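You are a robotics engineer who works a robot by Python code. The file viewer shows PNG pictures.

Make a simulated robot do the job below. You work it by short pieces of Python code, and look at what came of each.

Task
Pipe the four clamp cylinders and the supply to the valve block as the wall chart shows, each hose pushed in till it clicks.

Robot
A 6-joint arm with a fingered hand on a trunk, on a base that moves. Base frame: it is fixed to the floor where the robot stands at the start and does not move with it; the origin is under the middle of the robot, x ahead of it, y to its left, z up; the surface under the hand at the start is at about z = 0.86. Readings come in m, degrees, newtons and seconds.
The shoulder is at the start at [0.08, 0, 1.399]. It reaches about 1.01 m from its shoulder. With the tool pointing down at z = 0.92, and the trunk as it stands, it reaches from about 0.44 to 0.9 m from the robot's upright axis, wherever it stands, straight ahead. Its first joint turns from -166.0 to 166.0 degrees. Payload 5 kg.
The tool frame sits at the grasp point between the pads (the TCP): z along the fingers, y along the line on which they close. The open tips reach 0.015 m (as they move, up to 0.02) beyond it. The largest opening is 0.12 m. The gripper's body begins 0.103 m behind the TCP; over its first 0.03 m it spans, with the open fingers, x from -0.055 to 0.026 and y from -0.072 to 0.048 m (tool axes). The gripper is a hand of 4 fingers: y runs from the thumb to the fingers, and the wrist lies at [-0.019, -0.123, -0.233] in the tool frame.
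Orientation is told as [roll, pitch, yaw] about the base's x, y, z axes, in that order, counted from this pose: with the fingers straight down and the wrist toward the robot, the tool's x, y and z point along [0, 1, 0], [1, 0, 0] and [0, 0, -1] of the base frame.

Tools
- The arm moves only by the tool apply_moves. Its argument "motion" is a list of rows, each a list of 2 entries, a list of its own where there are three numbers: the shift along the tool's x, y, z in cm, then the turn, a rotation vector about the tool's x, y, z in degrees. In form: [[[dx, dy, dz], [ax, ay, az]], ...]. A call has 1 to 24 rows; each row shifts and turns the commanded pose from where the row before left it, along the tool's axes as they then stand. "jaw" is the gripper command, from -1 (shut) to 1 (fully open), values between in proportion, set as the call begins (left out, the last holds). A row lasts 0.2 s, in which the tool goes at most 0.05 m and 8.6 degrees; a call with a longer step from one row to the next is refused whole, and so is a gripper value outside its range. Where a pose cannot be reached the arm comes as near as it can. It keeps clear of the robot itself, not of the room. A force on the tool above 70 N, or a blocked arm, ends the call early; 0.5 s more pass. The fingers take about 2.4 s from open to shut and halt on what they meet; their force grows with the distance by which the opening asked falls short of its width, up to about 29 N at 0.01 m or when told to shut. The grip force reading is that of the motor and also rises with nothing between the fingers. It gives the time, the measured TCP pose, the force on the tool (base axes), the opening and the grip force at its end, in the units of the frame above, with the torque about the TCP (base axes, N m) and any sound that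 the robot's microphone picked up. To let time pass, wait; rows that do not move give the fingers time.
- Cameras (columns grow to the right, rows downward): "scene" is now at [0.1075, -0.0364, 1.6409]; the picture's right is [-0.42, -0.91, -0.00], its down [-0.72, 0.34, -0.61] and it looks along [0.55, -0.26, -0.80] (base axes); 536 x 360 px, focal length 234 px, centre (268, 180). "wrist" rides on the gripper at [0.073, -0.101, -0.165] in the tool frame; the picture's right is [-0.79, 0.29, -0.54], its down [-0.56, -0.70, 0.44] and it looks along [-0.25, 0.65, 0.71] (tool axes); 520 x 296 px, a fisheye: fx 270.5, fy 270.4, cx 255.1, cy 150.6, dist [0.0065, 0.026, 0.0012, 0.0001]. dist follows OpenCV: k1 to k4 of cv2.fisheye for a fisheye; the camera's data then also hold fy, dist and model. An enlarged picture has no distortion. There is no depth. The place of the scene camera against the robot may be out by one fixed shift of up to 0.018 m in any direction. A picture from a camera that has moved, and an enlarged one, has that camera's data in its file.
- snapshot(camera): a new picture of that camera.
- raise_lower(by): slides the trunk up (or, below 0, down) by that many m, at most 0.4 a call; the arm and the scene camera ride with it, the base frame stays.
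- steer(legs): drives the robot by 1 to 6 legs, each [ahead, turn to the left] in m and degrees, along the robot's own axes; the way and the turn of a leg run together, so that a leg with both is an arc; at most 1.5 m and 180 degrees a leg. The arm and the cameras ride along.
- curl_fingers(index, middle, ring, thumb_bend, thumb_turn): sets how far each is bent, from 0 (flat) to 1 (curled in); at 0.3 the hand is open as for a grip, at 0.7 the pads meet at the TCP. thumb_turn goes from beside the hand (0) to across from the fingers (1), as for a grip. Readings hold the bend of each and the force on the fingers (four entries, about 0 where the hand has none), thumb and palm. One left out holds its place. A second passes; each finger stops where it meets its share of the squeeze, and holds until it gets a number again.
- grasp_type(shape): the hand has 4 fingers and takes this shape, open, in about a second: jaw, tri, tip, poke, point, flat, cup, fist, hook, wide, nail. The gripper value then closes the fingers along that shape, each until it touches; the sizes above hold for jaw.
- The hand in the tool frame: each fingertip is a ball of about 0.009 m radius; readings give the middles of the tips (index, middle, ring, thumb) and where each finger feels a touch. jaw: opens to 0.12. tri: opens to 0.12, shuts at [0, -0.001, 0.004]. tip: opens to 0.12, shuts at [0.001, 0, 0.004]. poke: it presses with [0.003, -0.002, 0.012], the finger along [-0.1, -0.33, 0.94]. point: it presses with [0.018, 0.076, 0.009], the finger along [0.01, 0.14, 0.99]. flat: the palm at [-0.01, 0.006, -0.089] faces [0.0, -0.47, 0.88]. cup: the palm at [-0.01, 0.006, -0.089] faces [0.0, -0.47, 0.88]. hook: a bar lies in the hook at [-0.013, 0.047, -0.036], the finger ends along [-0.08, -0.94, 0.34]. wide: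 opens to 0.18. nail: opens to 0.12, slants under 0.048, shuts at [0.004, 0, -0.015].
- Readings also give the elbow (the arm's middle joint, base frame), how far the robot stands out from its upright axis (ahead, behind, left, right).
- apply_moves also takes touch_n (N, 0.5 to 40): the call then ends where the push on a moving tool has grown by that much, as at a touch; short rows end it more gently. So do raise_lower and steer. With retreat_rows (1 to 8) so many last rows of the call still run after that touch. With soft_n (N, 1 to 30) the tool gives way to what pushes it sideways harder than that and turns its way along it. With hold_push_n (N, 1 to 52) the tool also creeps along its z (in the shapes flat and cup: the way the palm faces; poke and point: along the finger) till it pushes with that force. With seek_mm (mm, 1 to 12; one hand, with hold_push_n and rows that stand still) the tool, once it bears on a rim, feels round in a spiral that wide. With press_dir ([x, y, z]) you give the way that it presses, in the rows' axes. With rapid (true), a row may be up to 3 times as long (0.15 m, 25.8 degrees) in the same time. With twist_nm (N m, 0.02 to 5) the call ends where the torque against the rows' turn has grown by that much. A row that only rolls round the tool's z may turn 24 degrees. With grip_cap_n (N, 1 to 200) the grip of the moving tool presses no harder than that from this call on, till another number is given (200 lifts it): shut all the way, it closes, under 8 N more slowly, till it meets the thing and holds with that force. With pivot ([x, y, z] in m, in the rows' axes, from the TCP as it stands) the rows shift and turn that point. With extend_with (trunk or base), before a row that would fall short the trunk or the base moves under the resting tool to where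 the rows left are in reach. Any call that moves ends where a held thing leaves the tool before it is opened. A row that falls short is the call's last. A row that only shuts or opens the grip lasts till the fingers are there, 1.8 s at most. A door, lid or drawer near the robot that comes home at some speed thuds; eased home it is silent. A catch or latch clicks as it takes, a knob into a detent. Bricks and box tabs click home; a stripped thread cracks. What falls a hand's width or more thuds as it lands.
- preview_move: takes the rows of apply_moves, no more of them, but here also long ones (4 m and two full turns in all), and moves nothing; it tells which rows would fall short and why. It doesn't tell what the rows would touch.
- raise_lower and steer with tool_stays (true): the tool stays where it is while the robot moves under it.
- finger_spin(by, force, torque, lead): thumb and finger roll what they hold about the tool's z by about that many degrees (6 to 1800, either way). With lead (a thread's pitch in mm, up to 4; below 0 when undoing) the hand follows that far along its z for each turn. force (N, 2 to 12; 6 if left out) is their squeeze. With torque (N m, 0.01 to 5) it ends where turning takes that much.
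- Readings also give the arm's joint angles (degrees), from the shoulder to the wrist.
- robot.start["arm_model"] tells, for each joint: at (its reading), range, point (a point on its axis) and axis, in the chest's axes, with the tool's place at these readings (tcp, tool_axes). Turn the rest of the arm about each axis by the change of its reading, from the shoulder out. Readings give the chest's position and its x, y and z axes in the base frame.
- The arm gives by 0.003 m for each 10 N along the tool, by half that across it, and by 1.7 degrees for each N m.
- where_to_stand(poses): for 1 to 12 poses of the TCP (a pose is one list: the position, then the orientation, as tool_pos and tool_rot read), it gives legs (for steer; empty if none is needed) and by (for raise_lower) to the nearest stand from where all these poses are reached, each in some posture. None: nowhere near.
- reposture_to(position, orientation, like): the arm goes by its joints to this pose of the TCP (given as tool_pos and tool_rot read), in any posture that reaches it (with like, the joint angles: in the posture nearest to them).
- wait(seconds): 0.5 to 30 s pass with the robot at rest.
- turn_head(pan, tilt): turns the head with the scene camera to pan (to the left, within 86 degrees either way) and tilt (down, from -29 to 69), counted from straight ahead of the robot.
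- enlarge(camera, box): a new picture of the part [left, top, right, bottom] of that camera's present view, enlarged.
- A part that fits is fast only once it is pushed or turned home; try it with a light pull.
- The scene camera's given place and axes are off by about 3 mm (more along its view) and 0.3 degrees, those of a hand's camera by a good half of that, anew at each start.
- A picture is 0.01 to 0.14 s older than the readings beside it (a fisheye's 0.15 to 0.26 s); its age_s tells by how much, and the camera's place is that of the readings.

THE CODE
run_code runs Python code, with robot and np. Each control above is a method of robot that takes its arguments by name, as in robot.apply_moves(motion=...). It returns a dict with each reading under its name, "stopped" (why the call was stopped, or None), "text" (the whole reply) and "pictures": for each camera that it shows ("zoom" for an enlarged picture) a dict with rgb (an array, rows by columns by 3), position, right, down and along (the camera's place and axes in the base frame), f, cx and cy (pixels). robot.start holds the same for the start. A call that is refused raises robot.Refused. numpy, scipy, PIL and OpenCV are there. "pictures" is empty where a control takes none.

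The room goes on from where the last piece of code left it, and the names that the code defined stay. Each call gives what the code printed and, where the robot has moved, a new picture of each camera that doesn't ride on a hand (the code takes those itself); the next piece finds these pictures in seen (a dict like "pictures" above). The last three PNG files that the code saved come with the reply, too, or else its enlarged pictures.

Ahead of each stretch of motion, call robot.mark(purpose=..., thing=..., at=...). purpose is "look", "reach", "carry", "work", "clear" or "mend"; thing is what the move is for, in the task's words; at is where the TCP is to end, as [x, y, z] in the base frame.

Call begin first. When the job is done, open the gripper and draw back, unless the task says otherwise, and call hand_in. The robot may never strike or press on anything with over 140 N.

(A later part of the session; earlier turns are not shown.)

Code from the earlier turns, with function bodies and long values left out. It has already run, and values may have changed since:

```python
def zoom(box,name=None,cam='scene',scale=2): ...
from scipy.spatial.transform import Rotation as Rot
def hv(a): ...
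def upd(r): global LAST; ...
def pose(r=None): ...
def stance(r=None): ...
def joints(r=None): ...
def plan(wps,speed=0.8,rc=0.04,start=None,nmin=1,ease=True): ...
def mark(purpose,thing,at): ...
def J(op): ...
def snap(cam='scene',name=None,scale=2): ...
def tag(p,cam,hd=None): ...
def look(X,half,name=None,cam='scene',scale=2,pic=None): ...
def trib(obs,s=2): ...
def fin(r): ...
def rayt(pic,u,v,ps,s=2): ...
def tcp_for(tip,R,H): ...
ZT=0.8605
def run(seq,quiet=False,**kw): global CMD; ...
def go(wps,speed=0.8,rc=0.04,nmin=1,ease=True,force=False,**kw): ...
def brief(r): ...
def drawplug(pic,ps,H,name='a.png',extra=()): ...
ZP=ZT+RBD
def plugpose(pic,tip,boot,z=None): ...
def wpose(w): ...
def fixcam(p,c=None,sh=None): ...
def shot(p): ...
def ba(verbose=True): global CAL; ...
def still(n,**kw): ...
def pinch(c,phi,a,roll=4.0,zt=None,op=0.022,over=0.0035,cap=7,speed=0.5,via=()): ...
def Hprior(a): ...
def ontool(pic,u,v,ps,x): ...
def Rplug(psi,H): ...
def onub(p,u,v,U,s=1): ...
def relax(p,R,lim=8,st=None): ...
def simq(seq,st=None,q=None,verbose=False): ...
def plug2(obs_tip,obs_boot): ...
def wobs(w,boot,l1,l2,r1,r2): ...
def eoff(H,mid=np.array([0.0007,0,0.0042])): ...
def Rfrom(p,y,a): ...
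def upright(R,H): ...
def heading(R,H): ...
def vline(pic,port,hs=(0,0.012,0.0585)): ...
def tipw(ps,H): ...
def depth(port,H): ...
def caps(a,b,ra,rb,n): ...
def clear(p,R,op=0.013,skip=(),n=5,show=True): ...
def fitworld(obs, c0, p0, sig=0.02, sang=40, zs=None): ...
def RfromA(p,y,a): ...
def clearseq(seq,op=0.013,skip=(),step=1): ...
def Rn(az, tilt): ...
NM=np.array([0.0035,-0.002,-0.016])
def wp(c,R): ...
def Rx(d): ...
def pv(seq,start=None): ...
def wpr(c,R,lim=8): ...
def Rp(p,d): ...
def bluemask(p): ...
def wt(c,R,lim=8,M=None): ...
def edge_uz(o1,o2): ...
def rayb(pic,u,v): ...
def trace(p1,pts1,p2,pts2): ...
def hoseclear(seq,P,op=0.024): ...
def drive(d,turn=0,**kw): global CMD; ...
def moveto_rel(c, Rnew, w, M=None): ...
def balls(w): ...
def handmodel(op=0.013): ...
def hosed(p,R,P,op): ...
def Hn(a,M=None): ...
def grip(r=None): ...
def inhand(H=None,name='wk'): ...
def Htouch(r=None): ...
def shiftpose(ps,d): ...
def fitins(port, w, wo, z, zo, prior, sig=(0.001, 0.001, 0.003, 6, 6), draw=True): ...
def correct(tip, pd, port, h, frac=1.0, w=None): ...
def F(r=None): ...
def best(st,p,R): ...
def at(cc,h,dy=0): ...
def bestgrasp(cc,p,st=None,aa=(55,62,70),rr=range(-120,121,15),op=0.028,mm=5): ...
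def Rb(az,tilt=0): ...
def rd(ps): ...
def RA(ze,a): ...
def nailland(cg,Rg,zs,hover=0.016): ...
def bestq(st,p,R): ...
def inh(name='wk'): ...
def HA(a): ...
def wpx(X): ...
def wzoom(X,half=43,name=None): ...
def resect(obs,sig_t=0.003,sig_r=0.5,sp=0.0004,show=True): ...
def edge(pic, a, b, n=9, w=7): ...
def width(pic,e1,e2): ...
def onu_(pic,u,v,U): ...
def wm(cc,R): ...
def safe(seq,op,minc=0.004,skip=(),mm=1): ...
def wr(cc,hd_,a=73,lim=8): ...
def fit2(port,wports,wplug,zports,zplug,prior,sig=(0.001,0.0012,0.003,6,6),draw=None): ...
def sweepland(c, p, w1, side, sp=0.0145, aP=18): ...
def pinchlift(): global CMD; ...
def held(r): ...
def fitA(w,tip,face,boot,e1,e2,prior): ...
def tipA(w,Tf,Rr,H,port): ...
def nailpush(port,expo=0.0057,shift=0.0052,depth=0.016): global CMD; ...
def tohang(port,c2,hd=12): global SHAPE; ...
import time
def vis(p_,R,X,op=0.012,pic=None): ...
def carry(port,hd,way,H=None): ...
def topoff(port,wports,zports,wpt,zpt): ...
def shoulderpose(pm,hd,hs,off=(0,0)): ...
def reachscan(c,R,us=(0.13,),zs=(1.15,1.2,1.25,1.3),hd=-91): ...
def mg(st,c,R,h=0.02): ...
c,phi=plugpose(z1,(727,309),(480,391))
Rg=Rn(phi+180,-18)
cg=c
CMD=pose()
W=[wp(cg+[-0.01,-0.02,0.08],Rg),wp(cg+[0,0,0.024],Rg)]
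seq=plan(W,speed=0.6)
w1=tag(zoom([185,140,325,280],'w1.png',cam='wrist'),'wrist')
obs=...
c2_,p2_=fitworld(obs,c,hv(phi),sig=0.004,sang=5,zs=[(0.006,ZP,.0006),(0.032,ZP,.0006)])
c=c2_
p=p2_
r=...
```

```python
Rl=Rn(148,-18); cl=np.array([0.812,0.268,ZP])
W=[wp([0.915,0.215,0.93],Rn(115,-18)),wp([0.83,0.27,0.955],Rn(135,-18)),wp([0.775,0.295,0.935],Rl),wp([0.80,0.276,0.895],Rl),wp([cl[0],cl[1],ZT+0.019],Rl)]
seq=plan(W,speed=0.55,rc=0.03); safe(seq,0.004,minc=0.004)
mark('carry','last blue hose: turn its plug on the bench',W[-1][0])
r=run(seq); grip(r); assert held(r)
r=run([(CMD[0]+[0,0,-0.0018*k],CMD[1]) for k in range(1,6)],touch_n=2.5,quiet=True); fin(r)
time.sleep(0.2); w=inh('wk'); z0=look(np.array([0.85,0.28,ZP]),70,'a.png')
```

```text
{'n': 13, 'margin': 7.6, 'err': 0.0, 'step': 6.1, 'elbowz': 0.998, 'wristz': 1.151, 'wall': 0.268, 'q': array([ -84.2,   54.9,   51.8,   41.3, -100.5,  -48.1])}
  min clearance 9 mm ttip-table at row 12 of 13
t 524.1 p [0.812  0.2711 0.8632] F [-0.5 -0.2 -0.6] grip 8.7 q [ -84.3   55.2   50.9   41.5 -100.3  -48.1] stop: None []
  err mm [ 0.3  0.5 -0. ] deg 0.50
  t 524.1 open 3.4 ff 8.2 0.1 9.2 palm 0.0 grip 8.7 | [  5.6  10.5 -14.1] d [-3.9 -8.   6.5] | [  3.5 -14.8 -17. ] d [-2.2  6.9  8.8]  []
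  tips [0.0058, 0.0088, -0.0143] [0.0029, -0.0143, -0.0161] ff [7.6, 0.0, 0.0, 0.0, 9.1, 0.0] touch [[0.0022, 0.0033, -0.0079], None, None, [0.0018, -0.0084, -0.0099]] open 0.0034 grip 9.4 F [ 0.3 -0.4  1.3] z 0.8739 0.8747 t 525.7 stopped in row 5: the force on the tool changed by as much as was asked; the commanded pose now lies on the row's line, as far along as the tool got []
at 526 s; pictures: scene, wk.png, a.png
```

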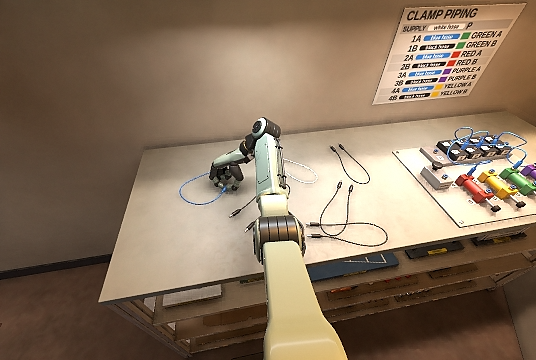

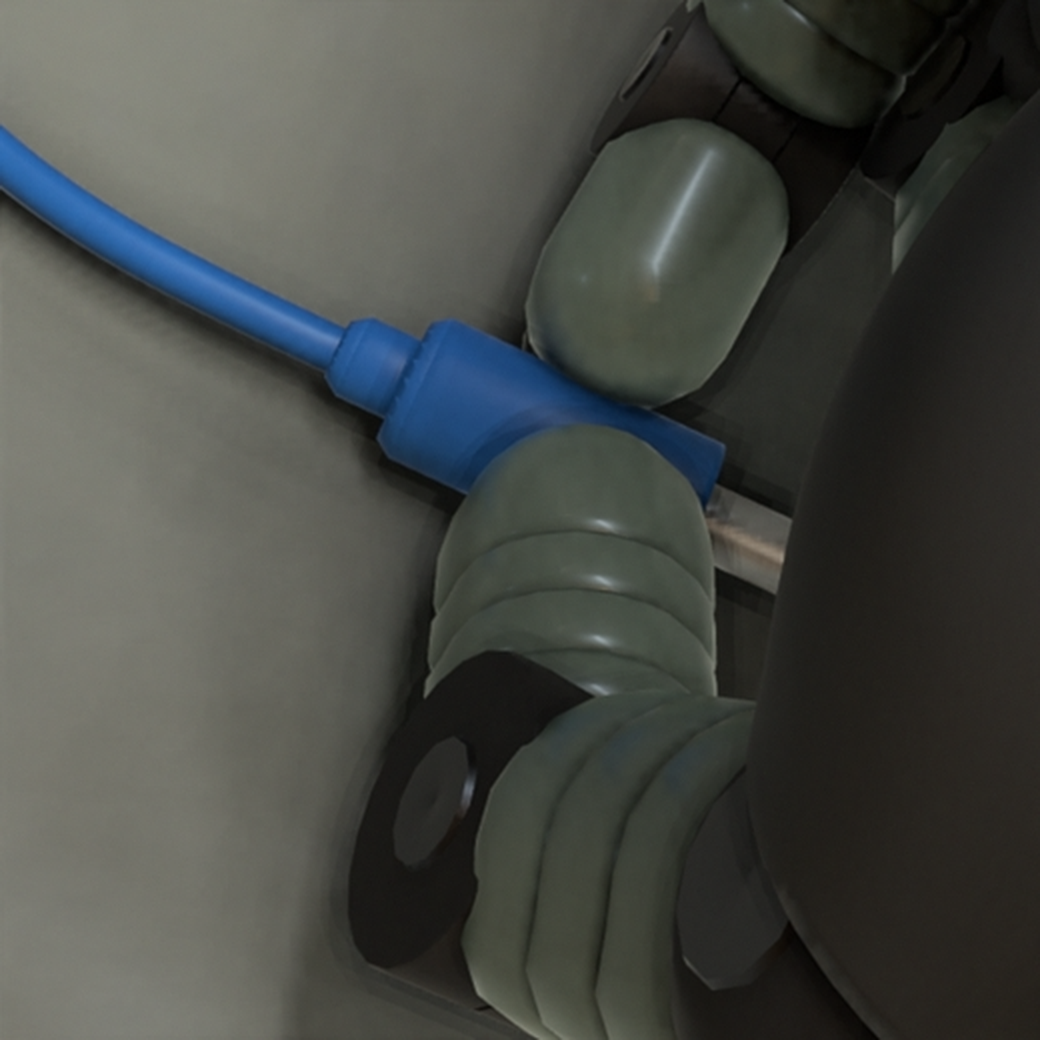

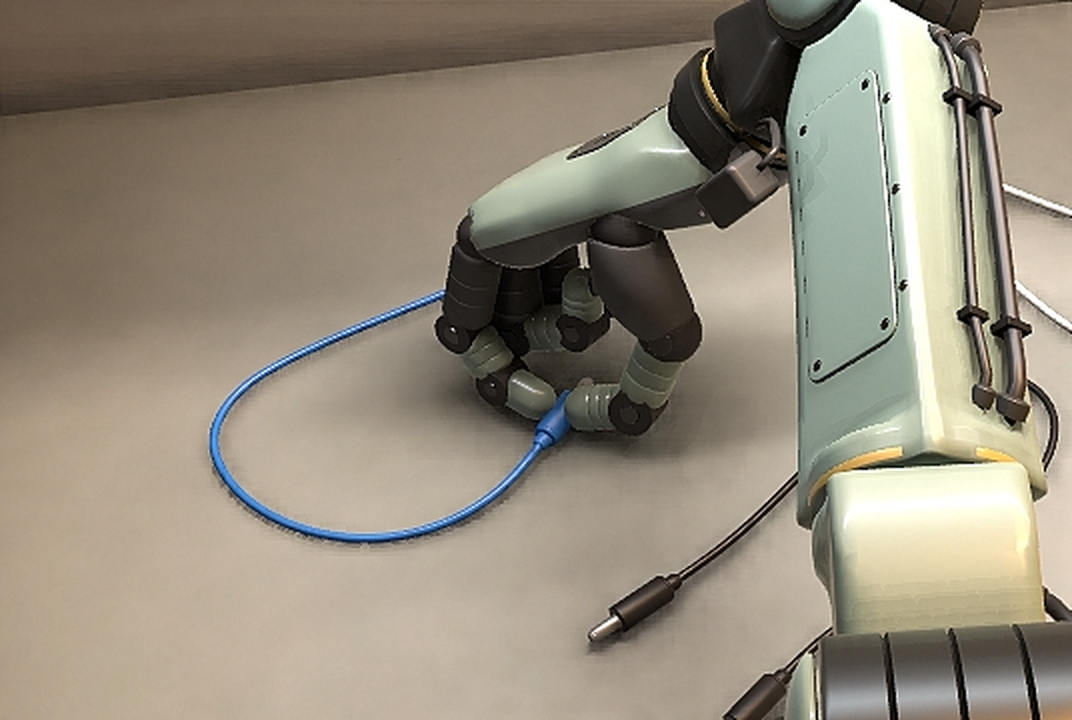

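```python
p0,R0=CMD
mark('clear','plug of the last blue hose',p0+[0,0,0.08])
r=run([(p0+[0,0,0.0005],R0)]*2+[(p0+[0,0,0.002],R0)],jaw=J(0.024),quiet=True); fin(r)
st=stance(); vt=st[1]-0.33
W=[(p0+[0,0,0.045],R0),wpr([0.81,0.20,0.96],Rn(105,-18)),wpr([0.81,0.08,0.96],Rn(40,-18)),wpr([0.81,vt,0.945],Rn(-28,-18))]
seq=plan(W,speed=0.85,rc=0.04); safe(seq[1:],0.024,minc=0.004)
r=run(seq[:3],quiet=True); w=inh('wk')
r=run(seq[3:])
z1=look(np.array([0.81,0.27,ZP]),25,'b.png')
```

```text
tips [0.0043, 0.0212, -0.0145] [0.0027, -0.022, -0.0172] ff [0.0, 0.0, 0.1, 0.0, 0.0, 0.0] touch None open 0.0231 grip 0.0 F [-0.4 -1.2 -0.4] z 0.8814 0.8713 t 527.7 None []
{'n': 33, 'margin': -79.6, 'err': 0.137, 'step': 54.1, 'elbowz': 1.059, 'wristz': 1.159, 'wall': 0.239, 'q': array([-82.1, 105. , -50.3, 127.9,  58.4, -36.2])}
  min clearance 7 mm ttip-table at row 0 of 33
Traceback (most recent call last):
  File "code273", line 7, in <module>
    seq=plan(W,speed=0.85,rc=0.04); safe(seq[1:],0.024,minc=0.004)
                                    ~~~~^^^^^^^^^^^^^^^^^^^^^^^^^^
  File "code211", line 4, in safe
    assert s_['margin']>=mm and s_['err']<0.002 and d>=minc and s_['elbowz']>0.95, 'unsafe path'
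           ^^^^^^^^^^^^^^^^^^^^^^^^^^^^^^^^^^^^^^^^^^^^^^^^^^^^^^^^^^^^^^^^^^^^^^
AssertionError: unsafe path
at 528 s; pictures: scene
```

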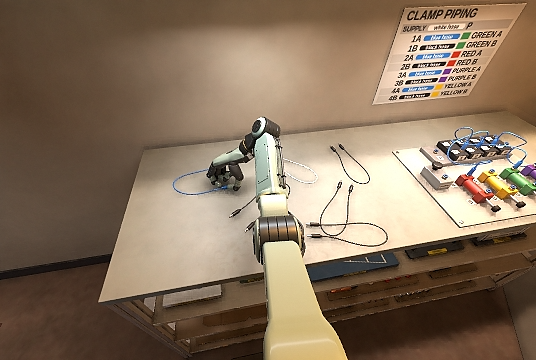

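```python
print(pose()); print(CMD); print(joints())
z0=look(np.array([0.85,0.28,ZP]),70,'a.png'); w=inh('wk')
simq(seq,verbose=True)
```

```text
(array([0.8136, 0.2714, 0.8614]), array([[-0.7471, -0.4006, -0.5304],
       [-0.4828,  0.8755,  0.0189],
       [ 0.4568,  0.2702, -0.8475]]))
(array([0.812 , 0.2724, 0.8605]), array([[-0.8048,  0.5303, -0.2667],
       [ 0.5027,  0.8478,  0.1688],
       [ 0.3156,  0.0017, -0.9489]]))
[-84.3  55.1  50.5  41.4 -99.9 -48.4]
[0.814 0.271 0.863] [ -88.   75.    5.   28. -126. -109.] 0.1553
[0.813 0.272 0.867] [ -87.   75.    5.   32. -122. -103.] 0.1372
[0.813 0.272 0.872] [ -87.   76.    5.   36. -116.  -95.] 0.1133
[0.813 0.272 0.877] [ -86.   76.    5.   39. -111.  -89.] 0.088
[0.813 0.272 0.883] [ -85.   77.    5.   41. -106.  -83.] 0.0622
[0.813 0.272 0.888] [ -85.   78.    5.   43. -100.  -78.] 0.0363
[0.812 0.272 0.893] [-84.  77.   8.  43. -96. -72.] 0.0102
[0.812 0.272 0.898] [-84.  88. -16.  43. -82. -76.] 0.0
[0.812 0.27  0.903] [-84.  94. -28.  44. -71. -76.] 0.0
[0.812 0.262 0.909] [-83.  99. -37.  46. -64. -75.] 0.0
[0.812 0.25  0.916] [-82. 102. -43.  48. -58. -74.] 0.0
[0.812 0.239 0.923] [-81. 105. -49.  51. -52. -72.] 0.0
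[0.812 0.227 0.93 ] [-81. 108. -54.  54. -46. -70.] 0.0
[0.812 0.215 0.936] [-80. 110. -59.  56. -40. -69.] 0.0
[0.812 0.203 0.942] [-80. 112. -63.  59. -35. -67.] 0.0
[0.812 0.19  0.944] [-79. 114. -67.  63. -29. -65.] 0.0
[0.812 0.176 0.944] [-79. 115. -70.  67. -24. -64.] 0.0
[0.812 0.162 0.944] [-79. 116. -72.  71. -19. -63.] 0.0
[0.812 0.149 0.944] [-79. 117. -74.  76. -13. -63.] 0.0
[0.812 0.135 0.944] [-80. 117. -76.  81.  -8. -62.] 0.0
[0.812 0.121 0.944] [-80. 118. -77.  90.  -3. -65.] 0.0
[0.812 0.108 0.944] [-81. 118. -78.  78.   2. -47.] 0.0
[0.812 0.094 0.944] [-81. 118. -78.  90.   7. -54.] 0.0
[0.812 0.08  0.943] [-82. 117. -77.  96.  12. -53.] 0.0
[0.812 0.065 0.942] [-82. 117. -76.  99.  17. -50.] 0.0
[0.812 0.05  0.94 ] [-83. 116. -75. 102.  22. -47.] 0.0
[0.812 0.034 0.939] [-83. 115. -73. 106.  27. -45.] 0.0
[0.812 0.019 0.937] [-83. 114. -71. 109.  32. -43.] 0.0
[0.812 0.003 0.936] [-83. 113. -68. 113.  37. -42.] 0.0
[ 0.812 -0.012  0.934] [-83. 111. -64. 117.  42. -40.] 0.0
[ 0.812 -0.028  0.932] [-83. 109. -60. 121.  47. -39.] 0.0
[ 0.812 -0.043  0.931] [-83. 107. -56. 125.  53. -38.] 0.0
[ 0.812 -0.055  0.929] [-82. 106. -52. 127.  57. -37.] 0.0
[ 0.812 -0.059  0.929] [-82. 105. -50. 128.  58. -36.] 0.0
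at 528 s; pictures: a.png, wk.png
```

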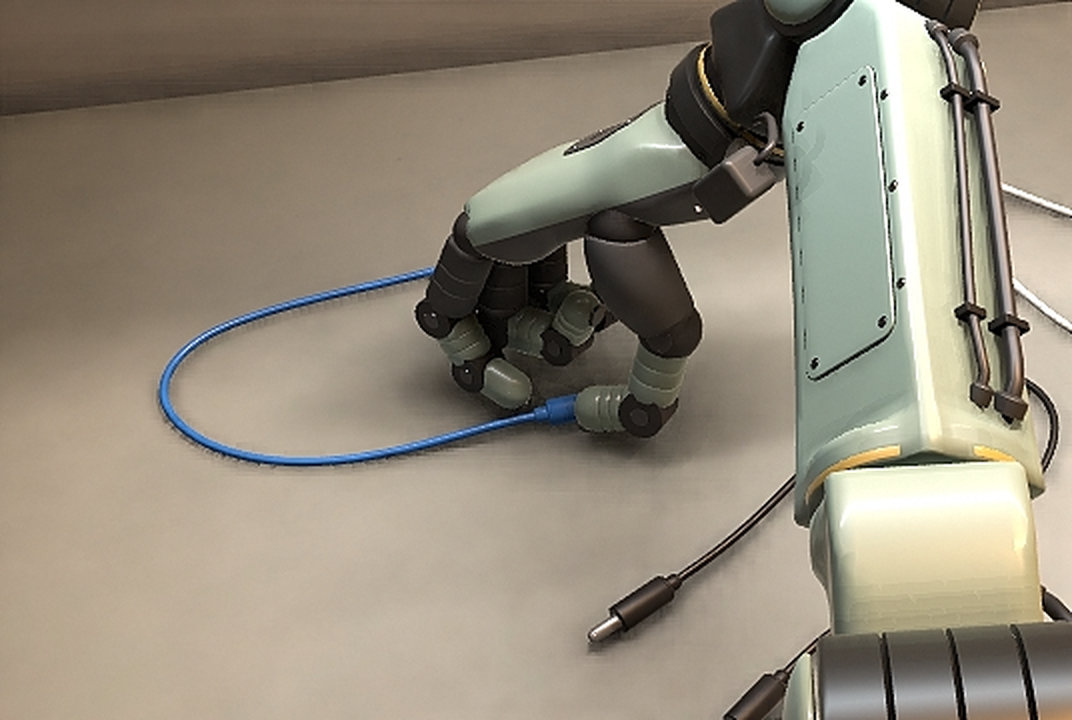

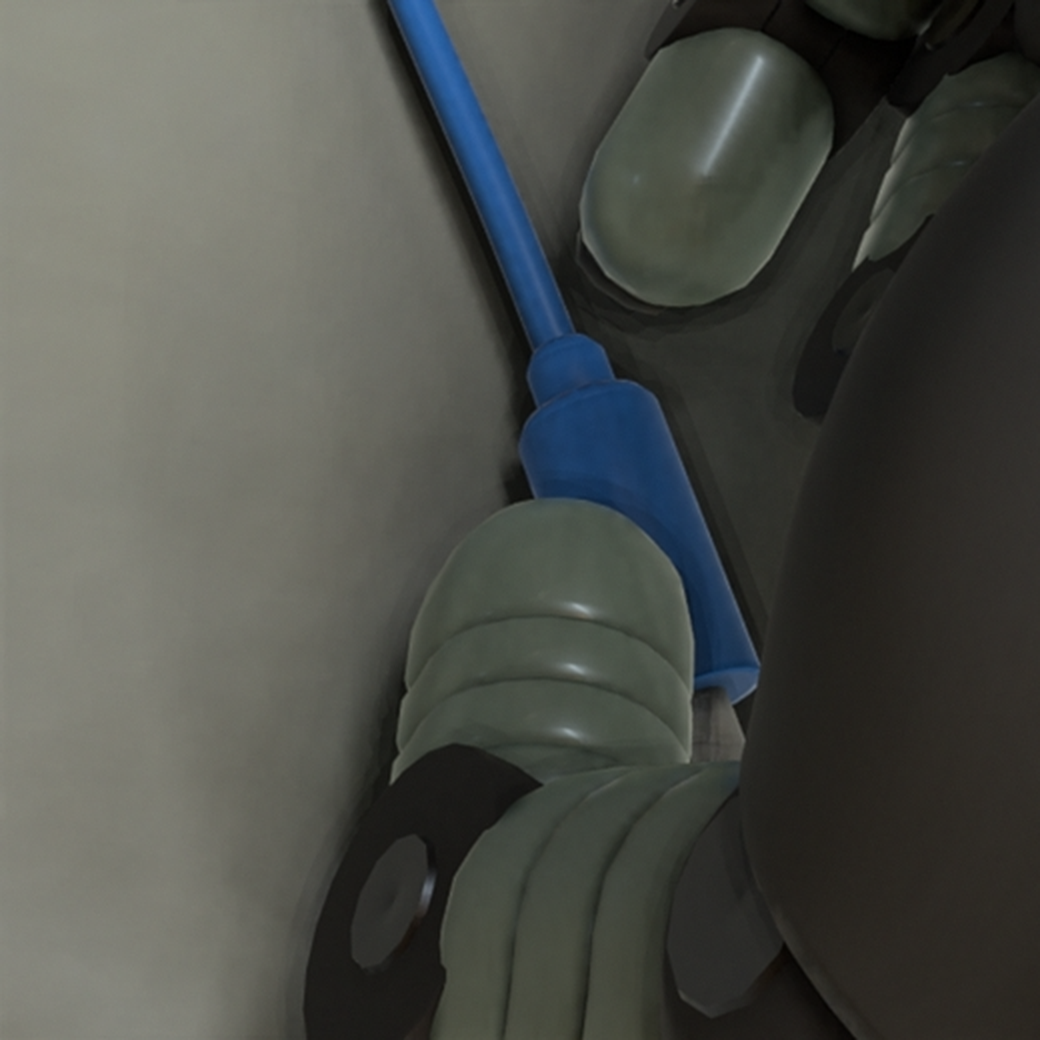

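```python
print(R0)
import types
# which globals do the helpers use?
used={}
def names_of(co):
    s=set(co.co_names)
    for k in co.co_consts:
        if isinstance(k,types.CodeType): s|=names_of(k)
    return s
for n,f in list(globals().items()):
    if isinstance(f,types.FunctionType) and f.__code__.co_filename.startswith('code'):
        import dis
        def gl(co):
            s={i.argval for i in dis.get_instructions(co) if i.opname=='LOAD_GLOBAL'}
            for k in co.co_consts:
                if isinstance(k,types.CodeType): s|=gl(k)
            return s
        for g_ in gl(f.__code__):
            if g_ in globals() and not callable(globals()[g_]) and not isinstance(globals()[g_],types.ModuleType): used.setdefault(g_,[]).append(n)
for k,v in sorted(used.items()): print(k,v[:6])
```

```text
[[-0.8048  0.5303 -0.2667]
 [ 0.5027  0.8478  0.1688]
 [ 0.3156  0.0017 -0.9489]]
A ['fitplug']
AX ['fk']
BOX ['clear']
CAL ['fixcam', 'ba']
CMD ['run', 'go', 'pv', 'moveto_rel', 'correct', 'nailland']
CW ['wpose']
D ['Rpick', 'Rins', 'Rplug', 'upright', 'Rn', 'correct']
DONE ['clear']
G ['shoulderpose']
HH ['correct']
Ht ['carry']
IDX ['joints']
KNOWN ['ba']
LAST ['pose', 'stance', 'joints', 'tipsw', 'balls', 'grip']
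MID ['wt', 'moveto_rel']
MW ['wpose']
NM ['wp', 'wpr', 'HA', 'sweepland']
OBS ['add', 'ba']
PIN ['pinch']
PORTS ['clear']
PRI ['ba']
PT ['fk']
PTS ['ba', 'clear', 'resect']
QAT ['fk']
R0 ['rpy2R', 'R2rpy']
R00 ['ik_all']
RB ['tob', 'frb', 'pose', 'ba', 'wpose', 'rd']
RBD ['drawplug', 'wobs']
RNG ['margin']
Rg ['at']
SB ['drawplug']
SF ['drawplug']
SHAPE ['handmodel']
SHOT ['fixcam', 'ba']
SS ['ba']
ST ['drawplug', 'tcp_for', 'tipw', 'fitins', 'correct', 'fit2']
TA ['fk']
TC ['fk']
TH ['stand_after', 'stance', 'tag']
TM ['Hn']
TMo ['wm', 'bestgrasp', 'wr', 'carry']
WR ['ik_all']
Z ['still']
ZP ['ba', 'plugpose', 'mg', 'reachscan']
ZT ['plug', 'hoselen', 'pinch', 'at', 'sweepland']
dcm ['at']
off ['onu', 'plug', 'hoselen']
robot ['zoom', 'brief', 'run', 'mark', 'snap', 'still']
w4 ['wpx']
y ['at']
z1 ['vis']
at 528 s; pictures: none, as the robot has not moved
```

```python
R0=np.array([[0,1,0],[1,0,0],[0,0,-1.]])
def rpy2R(rpy,_R0=R0.copy()): return Rot.from_euler('xyz',rpy,degrees=True).as_matrix()@_R0
print(np.degrees(Rot.from_matrix(pose()[1].T@CMD[1]).magnitude()))
w=inh('wk')
obs=[(w,'pt',560,350,0.0),(w,'pt',700,695,0.032)]+[(w,'sil',*q,0.0061) for q in ((520,455),(535,495),(657,402),(755,660))]
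c,p=fitworld(obs,np.array([0.812,0.268,ZP]),hv(-80),sig=0.01,sang=15,zs=[(0.006,ZP,.0006),(0.032,ZP,.0006)])
phi=np.degrees(np.arctan2(p[1],p[0]))
for u in (0.81,0.70,0.62):
  for az in (-80,-65):
    res=[]
    for zc in (1.2,1.3,1.4,1.5,1.55):
        for dv in np.arange(0.0,0.8,0.05):
            for tl in (-18,-10):
                m=mg((0.14,dv,-90.5,zc),(u,0),Rn(az,tl),0.01)
                if m>0: res.append((m,zc,round(dv,2),tl))
    print(u,az,sorted(res,reverse=True)[:4])
```

```text
0.0
C [0.8149 0.2634 0.8665] p [ 0.1118 -0.9937  0.0021] az -83.6 el 0.1 sd mm [0.9 0.9 0.4] deg [1.  0.9] maxres 2.5
0.81 -80 []
0.81 -65 []
0.7 -80 [(7, 1.4, np.float64(0.3), -18), (7, 1.3, np.float64(0.45), -18), (2, 1.4, np.float64(0.25), -10), (2, 1.4, np.float64(0.25), -18)]
0.7 -65 [(17, 1.4, np.float64(0.45), -18), (16, 1.4, np.float64(0.4), -10), (14, 1.4, np.float64(0.4), -18), (13, 1.3, np.float64(0.5), -10)]
0.62 -80 [(16, 1.3, np.float64(0.6), -18), (15, 1.4, np.float64(0.5), -10), (14, 1.5, np.float64(0.35), -10), (12, 1.4, np.float64(0.5), -18)]
0.62 -65 [(25, 1.5, np.float64(0.45), -18), (23, 1.3, np.float64(0.65), -18), (20, 1.55, np.float64(0.3), -10), (20, 1.5, np.float64(0.45), -10)]
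at 528 s; pictures: wk.png
```

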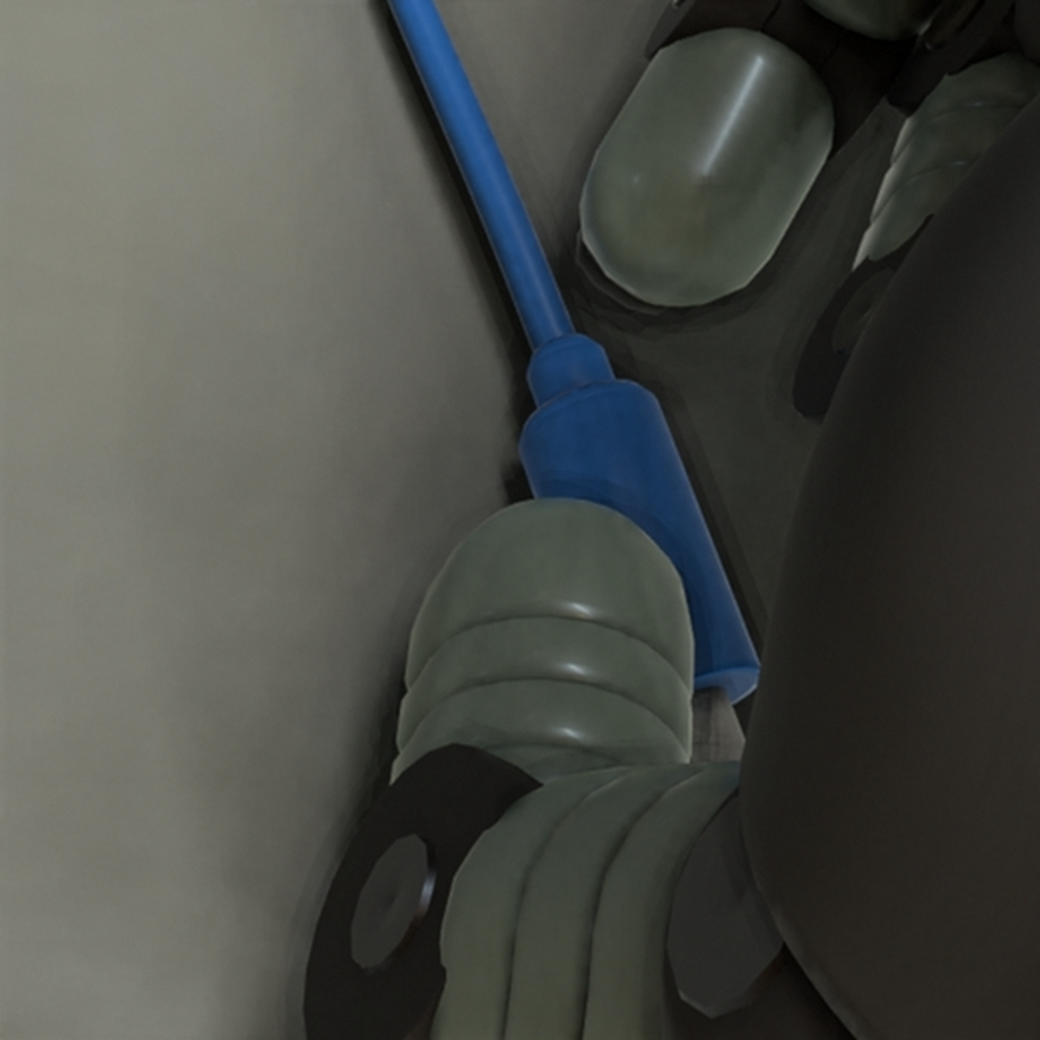

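```python
Rg=Rn(phi+180,-18); cg=c-p*(0.0145-0.018)
at=lambda h: moveto_rel(np.array([cg[0],cg[1],ZT+h]),Rg,w,NM)
seq=plan([at(0.017)],speed=0.7)+[at(0.0140)]; safe(seq,0.024,minc=0.002)
mark('mend','plug of the last blue hose, sprung back',cg)
r=run(seq); fin(r)
r=run([(CMD[0]+[0,0,-0.0015*k],CMD[1]) for k in range(1,6)],touch_n=3,quiet=True); fin(r)
if r['stopped'] and 'force on the tool changed' in r['stopped']:
    r=pinchlift(); print(held(r))
time.sleep(0.2); w=inh('wk')
```

```text
{'n': 12, 'margin': 15.5, 'err': 0.0, 'step': 5.7, 'elbowz': 0.936, 'wristz': 1.078, 'wall': 0.289, 'q': array([-87.1,  35.6,  89.3,  20. , -88.9,   2.3])}
  min clearance 5 mm ttip-table at row 11 of 12
Traceback (most recent call last):
  File "code278", line 4, in <module>
    seq=plan([at(0.017)],speed=0.7)+[at(0.0140)]; safe(seq,0.024,minc=0.002)
                                                  ~~~~^^^^^^^^^^^^^^^^^^^^^^
  File "code211", line 4, in safe
    assert s_['margin']>=mm and s_['err']<0.002 and d>=minc and s_['elbowz']>0.95, 'unsafe path'
           ^^^^^^^^^^^^^^^^^^^^^^^^^^^^^^^^^^^^^^^^^^^^^^^^^^^^^^^^^^^^^^^^^^^^^^
AssertionError: unsafe path
at 528 s; pictures: none, as the robot has not moved
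```

```python
mark('mend','plug of the last blue hose, sprung back',cg)
r=run([(CMD[0]+[0,0,0.004],CMD[1])],quiet=True)
r=upd(robot.raise_lower(by=0.08,tool_stays=True)); CMD=pose(); print(stance(),r['stopped']); fin(r)
time.sleep(0.2); w=inh('wk')
```

```text
(np.float64(0.1365234673826484), np.float64(0.2733621642689766), np.float64(-90.55483543286331), np.float64(1.2994)) None
  tips [0.0043, 0.0212, -0.0145] [0.0027, -0.022, -0.0172] ff [0.1, 0.1, 0.0, 0.0, 0.0, 0.0] touch None open 0.0231 grip 0.1 F [-0.   0.6  0.2] z 0.8783 0.8802 t 530.2 None []
at 530 s; pictures: scene, wk.png
```

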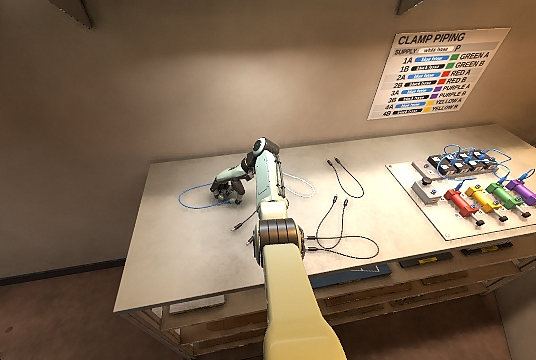

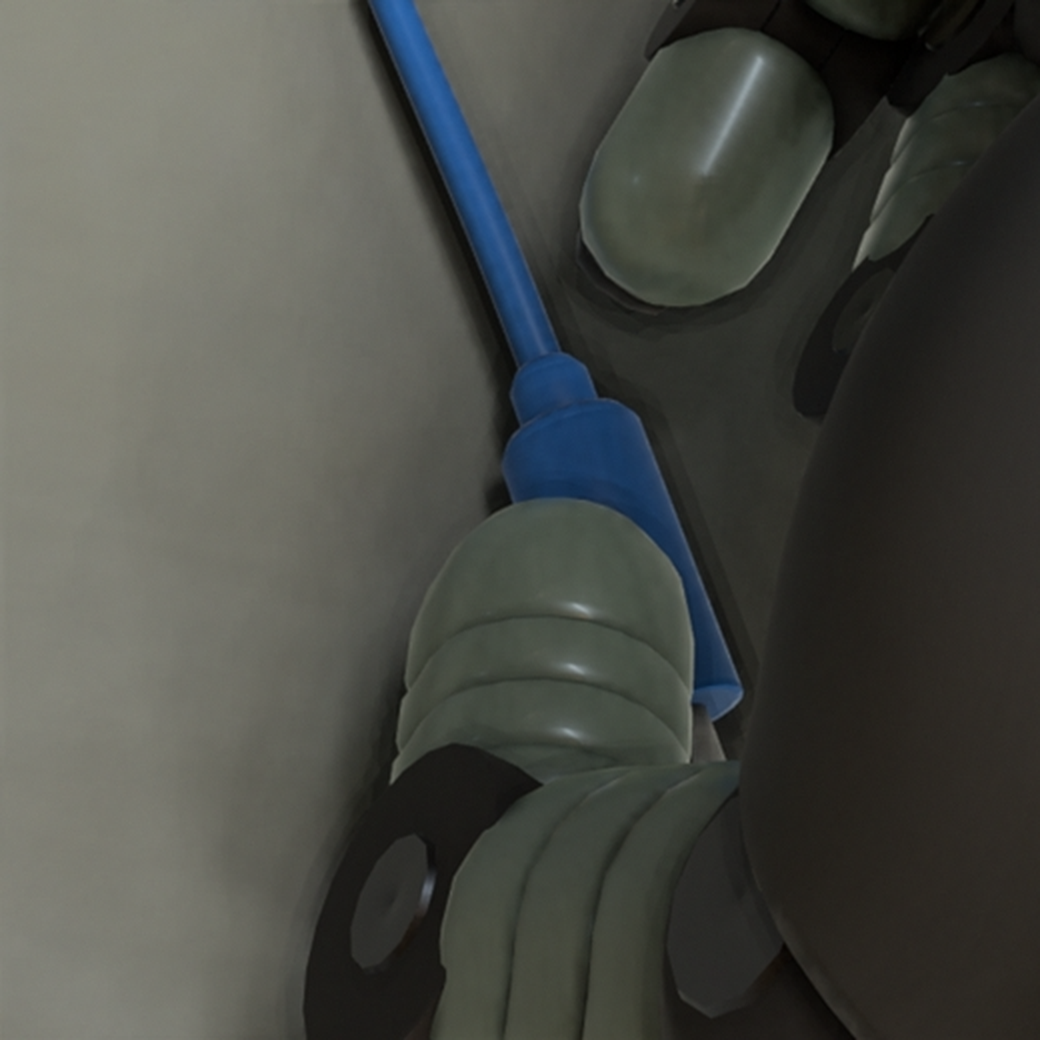

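```python
obs=[(w,'pt',542,369,0.0),(w,'pt',682,712,0.032)]+[(w,'sil',*q,0.0061) for q in ((502,470),(513,500),(641,421),(738,680))]
c,p=fitworld(obs,c,p,sig=0.004,sang=6,zs=[(0.006,ZP,.0006),(0.032,ZP,.0006)])
phi=np.degrees(np.arctan2(p[1],p[0])); Rg=Rn(phi+180,-18); cg=c-p*(0.0145-0.018)
at=lambda h: moveto_rel(np.array([cg[0],cg[1],ZT+h]),Rg,w,NM)
seq=plan([at(0.017)],speed=0.7)+[at(0.0140)]; safe(seq,0.024,minc=0.002)
r=run(seq); fin(r)
r=run([(CMD[0]+[0,0,-0.0015*k],CMD[1]) for k in range(1,6)],touch_n=3,quiet=True); fin(r)
if r['stopped'] and 'force on the tool changed' in r['stopped']:
    r=pinchlift(); print(held(r))
time.sleep(0.2); w=inh('wk')
```

```text
C [0.8135 0.2628 0.8665] p [ 0.1212 -0.9926 -0.0044] az -83.0 el -0.3 sd mm [0.8 0.9 0.4] deg [1. 1.] maxres 2.4
{'n': 12, 'margin': 23.7, 'err': 0.0, 'step': 6.1, 'elbowz': 0.991, 'wristz': 1.078, 'wall': 0.29, 'q': array([-86.9,  31.1,  83. ,  20.9, -78.9,  -2.1])}
  min clearance 4 mm ttip-table at row 11 of 12
t 533.0 p [0.8174 0.2613 0.8584] F [-0.9  0.9  0.2] grip 0.0 q [-87.   31.3  82.7  20.9 -78.9  -2.3] stop: None []
  err mm [1.1 0.3 0. ] deg 0.21
  tips [0.0043, 0.0212, -0.0145] [0.0027, -0.022, -0.0172] ff [0.0, 0.0, 0.1, 0.0, 0.1, 0.0] touch None open 0.0231 grip 0.0 F [-0.9  0.9  0.2] z 0.8736 0.8756 t 533.0 None []
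  tips [0.0042, 0.0222, -0.0152] [0.0027, -0.022, -0.0172] ff [0.1, 0.0, 0.0, 0.0, 1.5, 0.1] touch [None, None, None, [-0.0018, -0.0135, -0.0069]] open 0.024 grip 0.0 F [-0.5  0.7  1.4] z 0.8694 0.8708 t 534.8 stopped in row 5: the force on the tool changed by as much as was asked; the commanded pose now lies on the row's line, as far along as the tool got []
  tips [0.0054, 0.0095, -0.0138] [0.0033, -0.0157, -0.017] ff [5.6, 0.1, 0.0, 0.0, 6.8, 0.1] touch [[0.0047, 0.004, -0.0124], None, None, [0.0019, -0.0078, -0.0133]] open 0.0058 grip 6.0 F [-0.   0.2  3.6] z 0.8687 0.871 t 537.2 None []
  t 538.3 open 4.7 ff 4.1 0.1 4.1 palm 0.1 grip 3.8 | [  4.6  10.6 -13.9] d [-0.2 -6.4  0.9] | [  3.3 -15.7 -17. ] d [-0.8  9.3  3.7]  []
True
at 538 s; pictures: scene, wk.png
```

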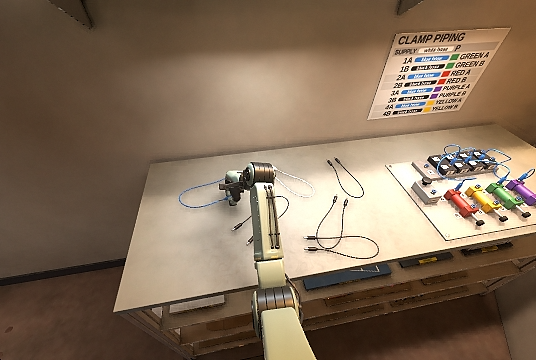

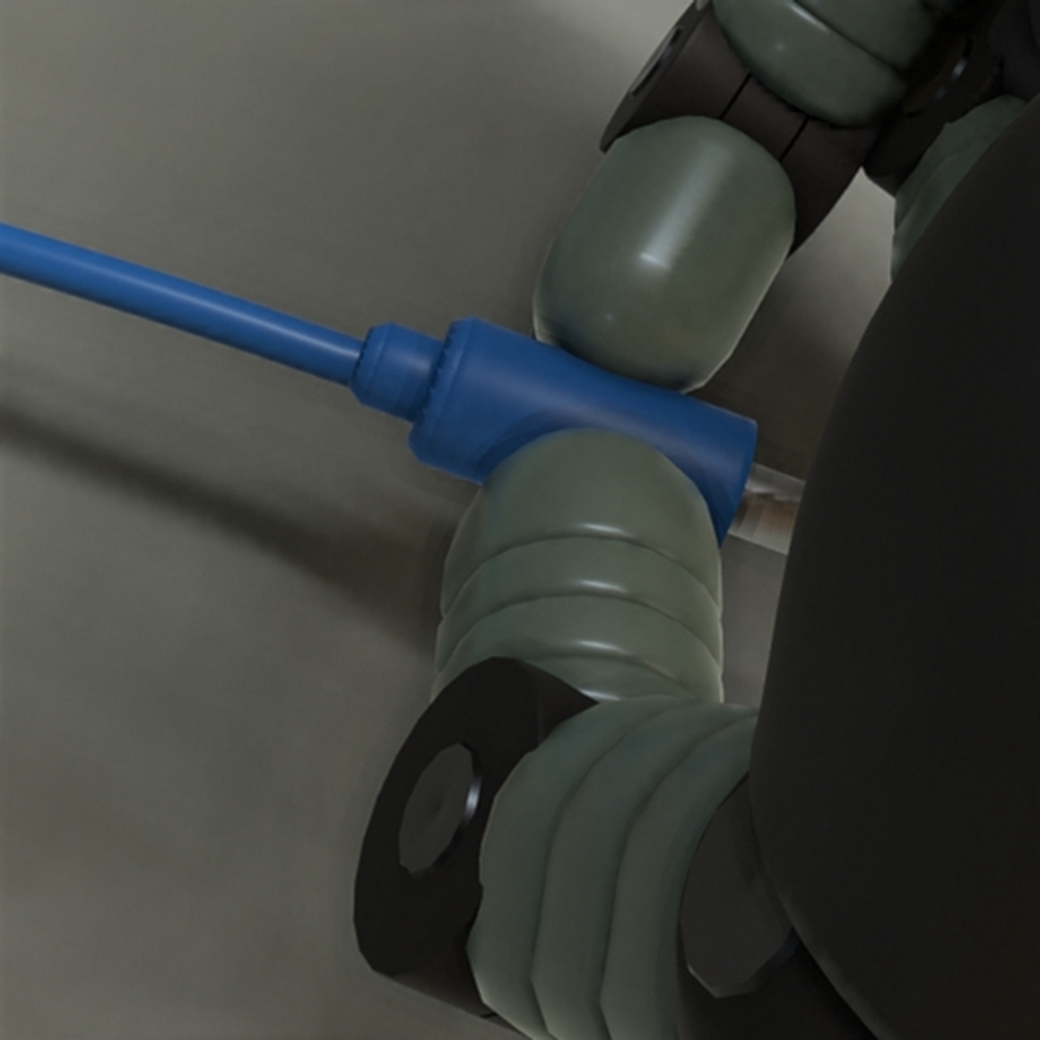

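```python
W=[wpr([0.82,0.28,0.96],Rn(100,-12)),wpr([0.82,0.35,1.11],Rn(105,12)),wpr([0.83,0.44,1.26],Rn(110,35))]
seq=plan(W,speed=0.6,rc=0.05); safe(seq,0.004,minc=0.004)
S_,N_=handmodel(0.004); print('top',max((S_[:,:3]@R.T+p_)[:,2].max() for p_,R in seq), 'max u',max((S_[:,:3]@R.T+p_)[:,0].max() for p_,R in seq))
mark('mend','last blue hose: lift it to lay it the other way round',W[-1][0])
r=run(seq); grip(r); print(held(r))
z0=look(np.array([0.85,0.38,1.0]),110,'a.png')
```

```text
{'n': 16, 'margin': 8.8, 'err': 0.0, 'step': 4.5, 'elbowz': 1.002, 'wristz': 1.451, 'wall': 0.399, 'q': array([-119.8,   69.9,   74.8,  -34.4, -103.5,  -23.8])}
  min clearance 30 mm ttip-table at row 0 of 16
top 1.45066146342861 max u 0.8627070664606104
t 541.9 p [0.8368 0.431  1.2463] F [-0.4  0.1  0.6] grip 9.4 q [-119.7   70.    74.3  -34.2 -103.3  -23.7] stop: None []
  err mm [ 0.8  1.7 -2.6] deg 0.22
  t 541.9 open 4.7 ff 7.4 0.1 7.5 palm 0.0 grip 9.4 | [  4.5  10.5 -14.9] d [-0.4 -7.9  2.3] | [  3.3 -15.7 -17. ] d [-0.1  8.8  2.2]  []
True
at 542 s; pictures: scene, a.png
```

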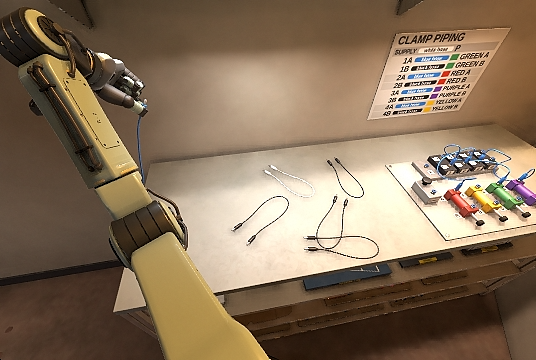

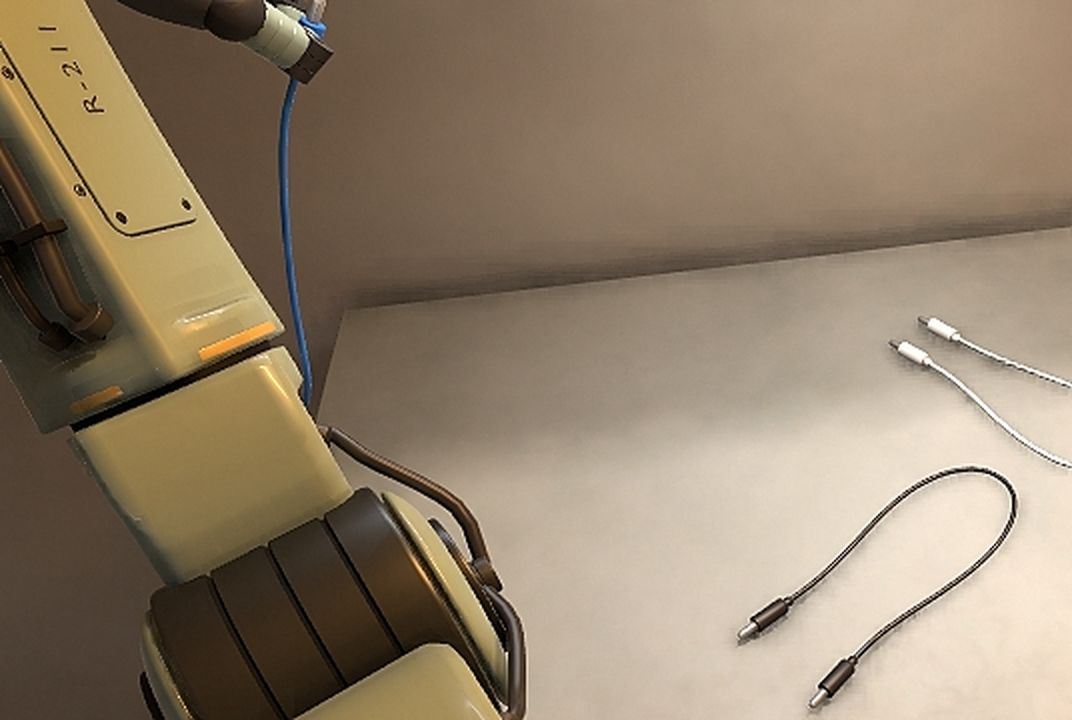

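```python
w4=tag(snap('wrist','w4.png'),'wrist'); z1=tag(zoom([115,150,205,210],'b.png'),'scene')
o,d=rayb(z0,308,400); print(o,d)
for u_ in (0.75,0.8,0.85,0.9): print(onu_(z0,308,400,u_))
```

```text
[0.2236 0.2264 1.559 ] [ 0.6935  0.3464 -0.6317]
[0.75   0.4894 1.0794]
[0.8    0.5144 1.0339]
[0.85   0.5394 0.9883]
[0.9    0.5643 0.9428]
at 543 s; pictures: w4.png, b.png
```

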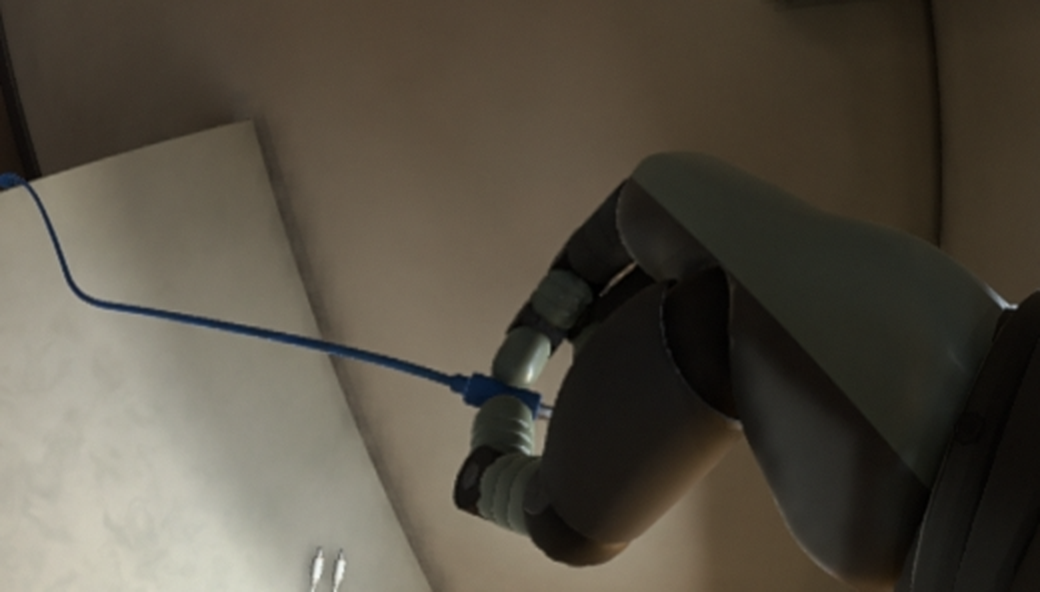

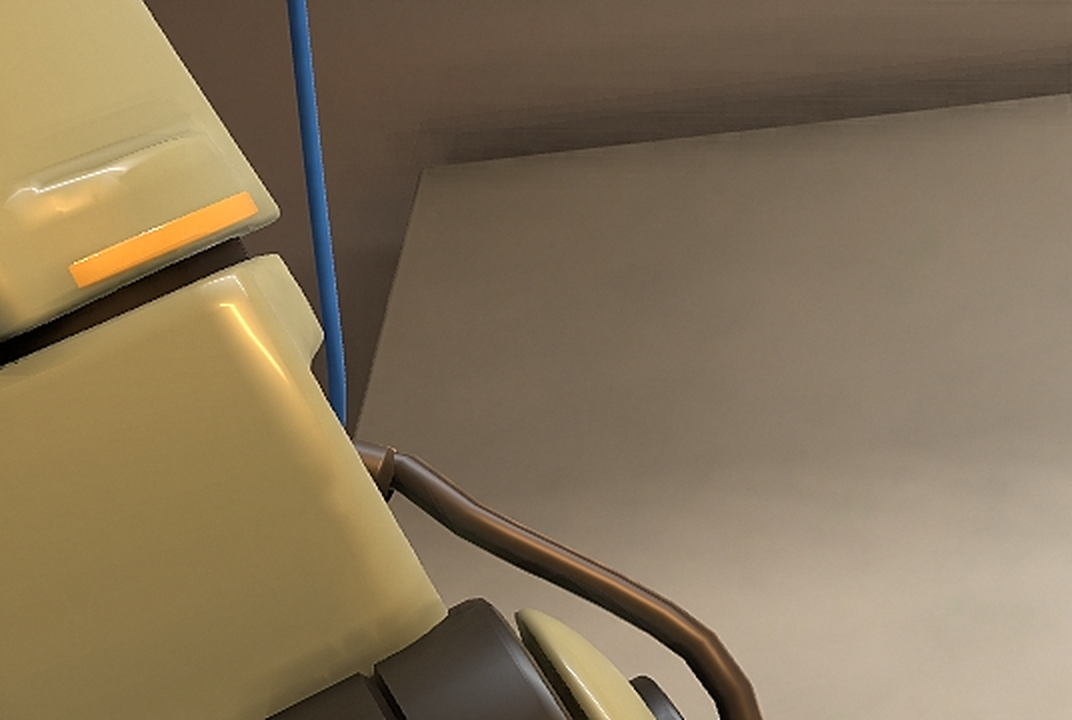

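```python
wz=tag(zoom([0,60,100,160],'a.png',cam='wrist'),'wrist')
w4=tag(snap('wrist','w4.png'),'wrist')
o,d=rayb(w4,10,181); print(o,d)
for z_ in (0.95,0.9,0.86,0.83): print(o+d*(z_-o[2])/d[2])
o,d=rayb(w4,90,300)
for z_ in (1.1,1.0,0.9): print(o+d*(z_-o[2])/d[2])
```

```text
[0.6877 0.5397 1.3429] [ 0.2746  0.1275 -0.9531]
[0.8009 0.5922 0.95  ]
[0.8153 0.5989 0.9   ]
[0.8268 0.6042 0.86  ]
[0.8355 0.6083 0.83  ]
[0.773  0.5134 1.1   ]
[0.8081 0.5026 1.    ]
[0.8433 0.4917 0.9   ]
at 543 s; pictures: a.png, w4.png
```

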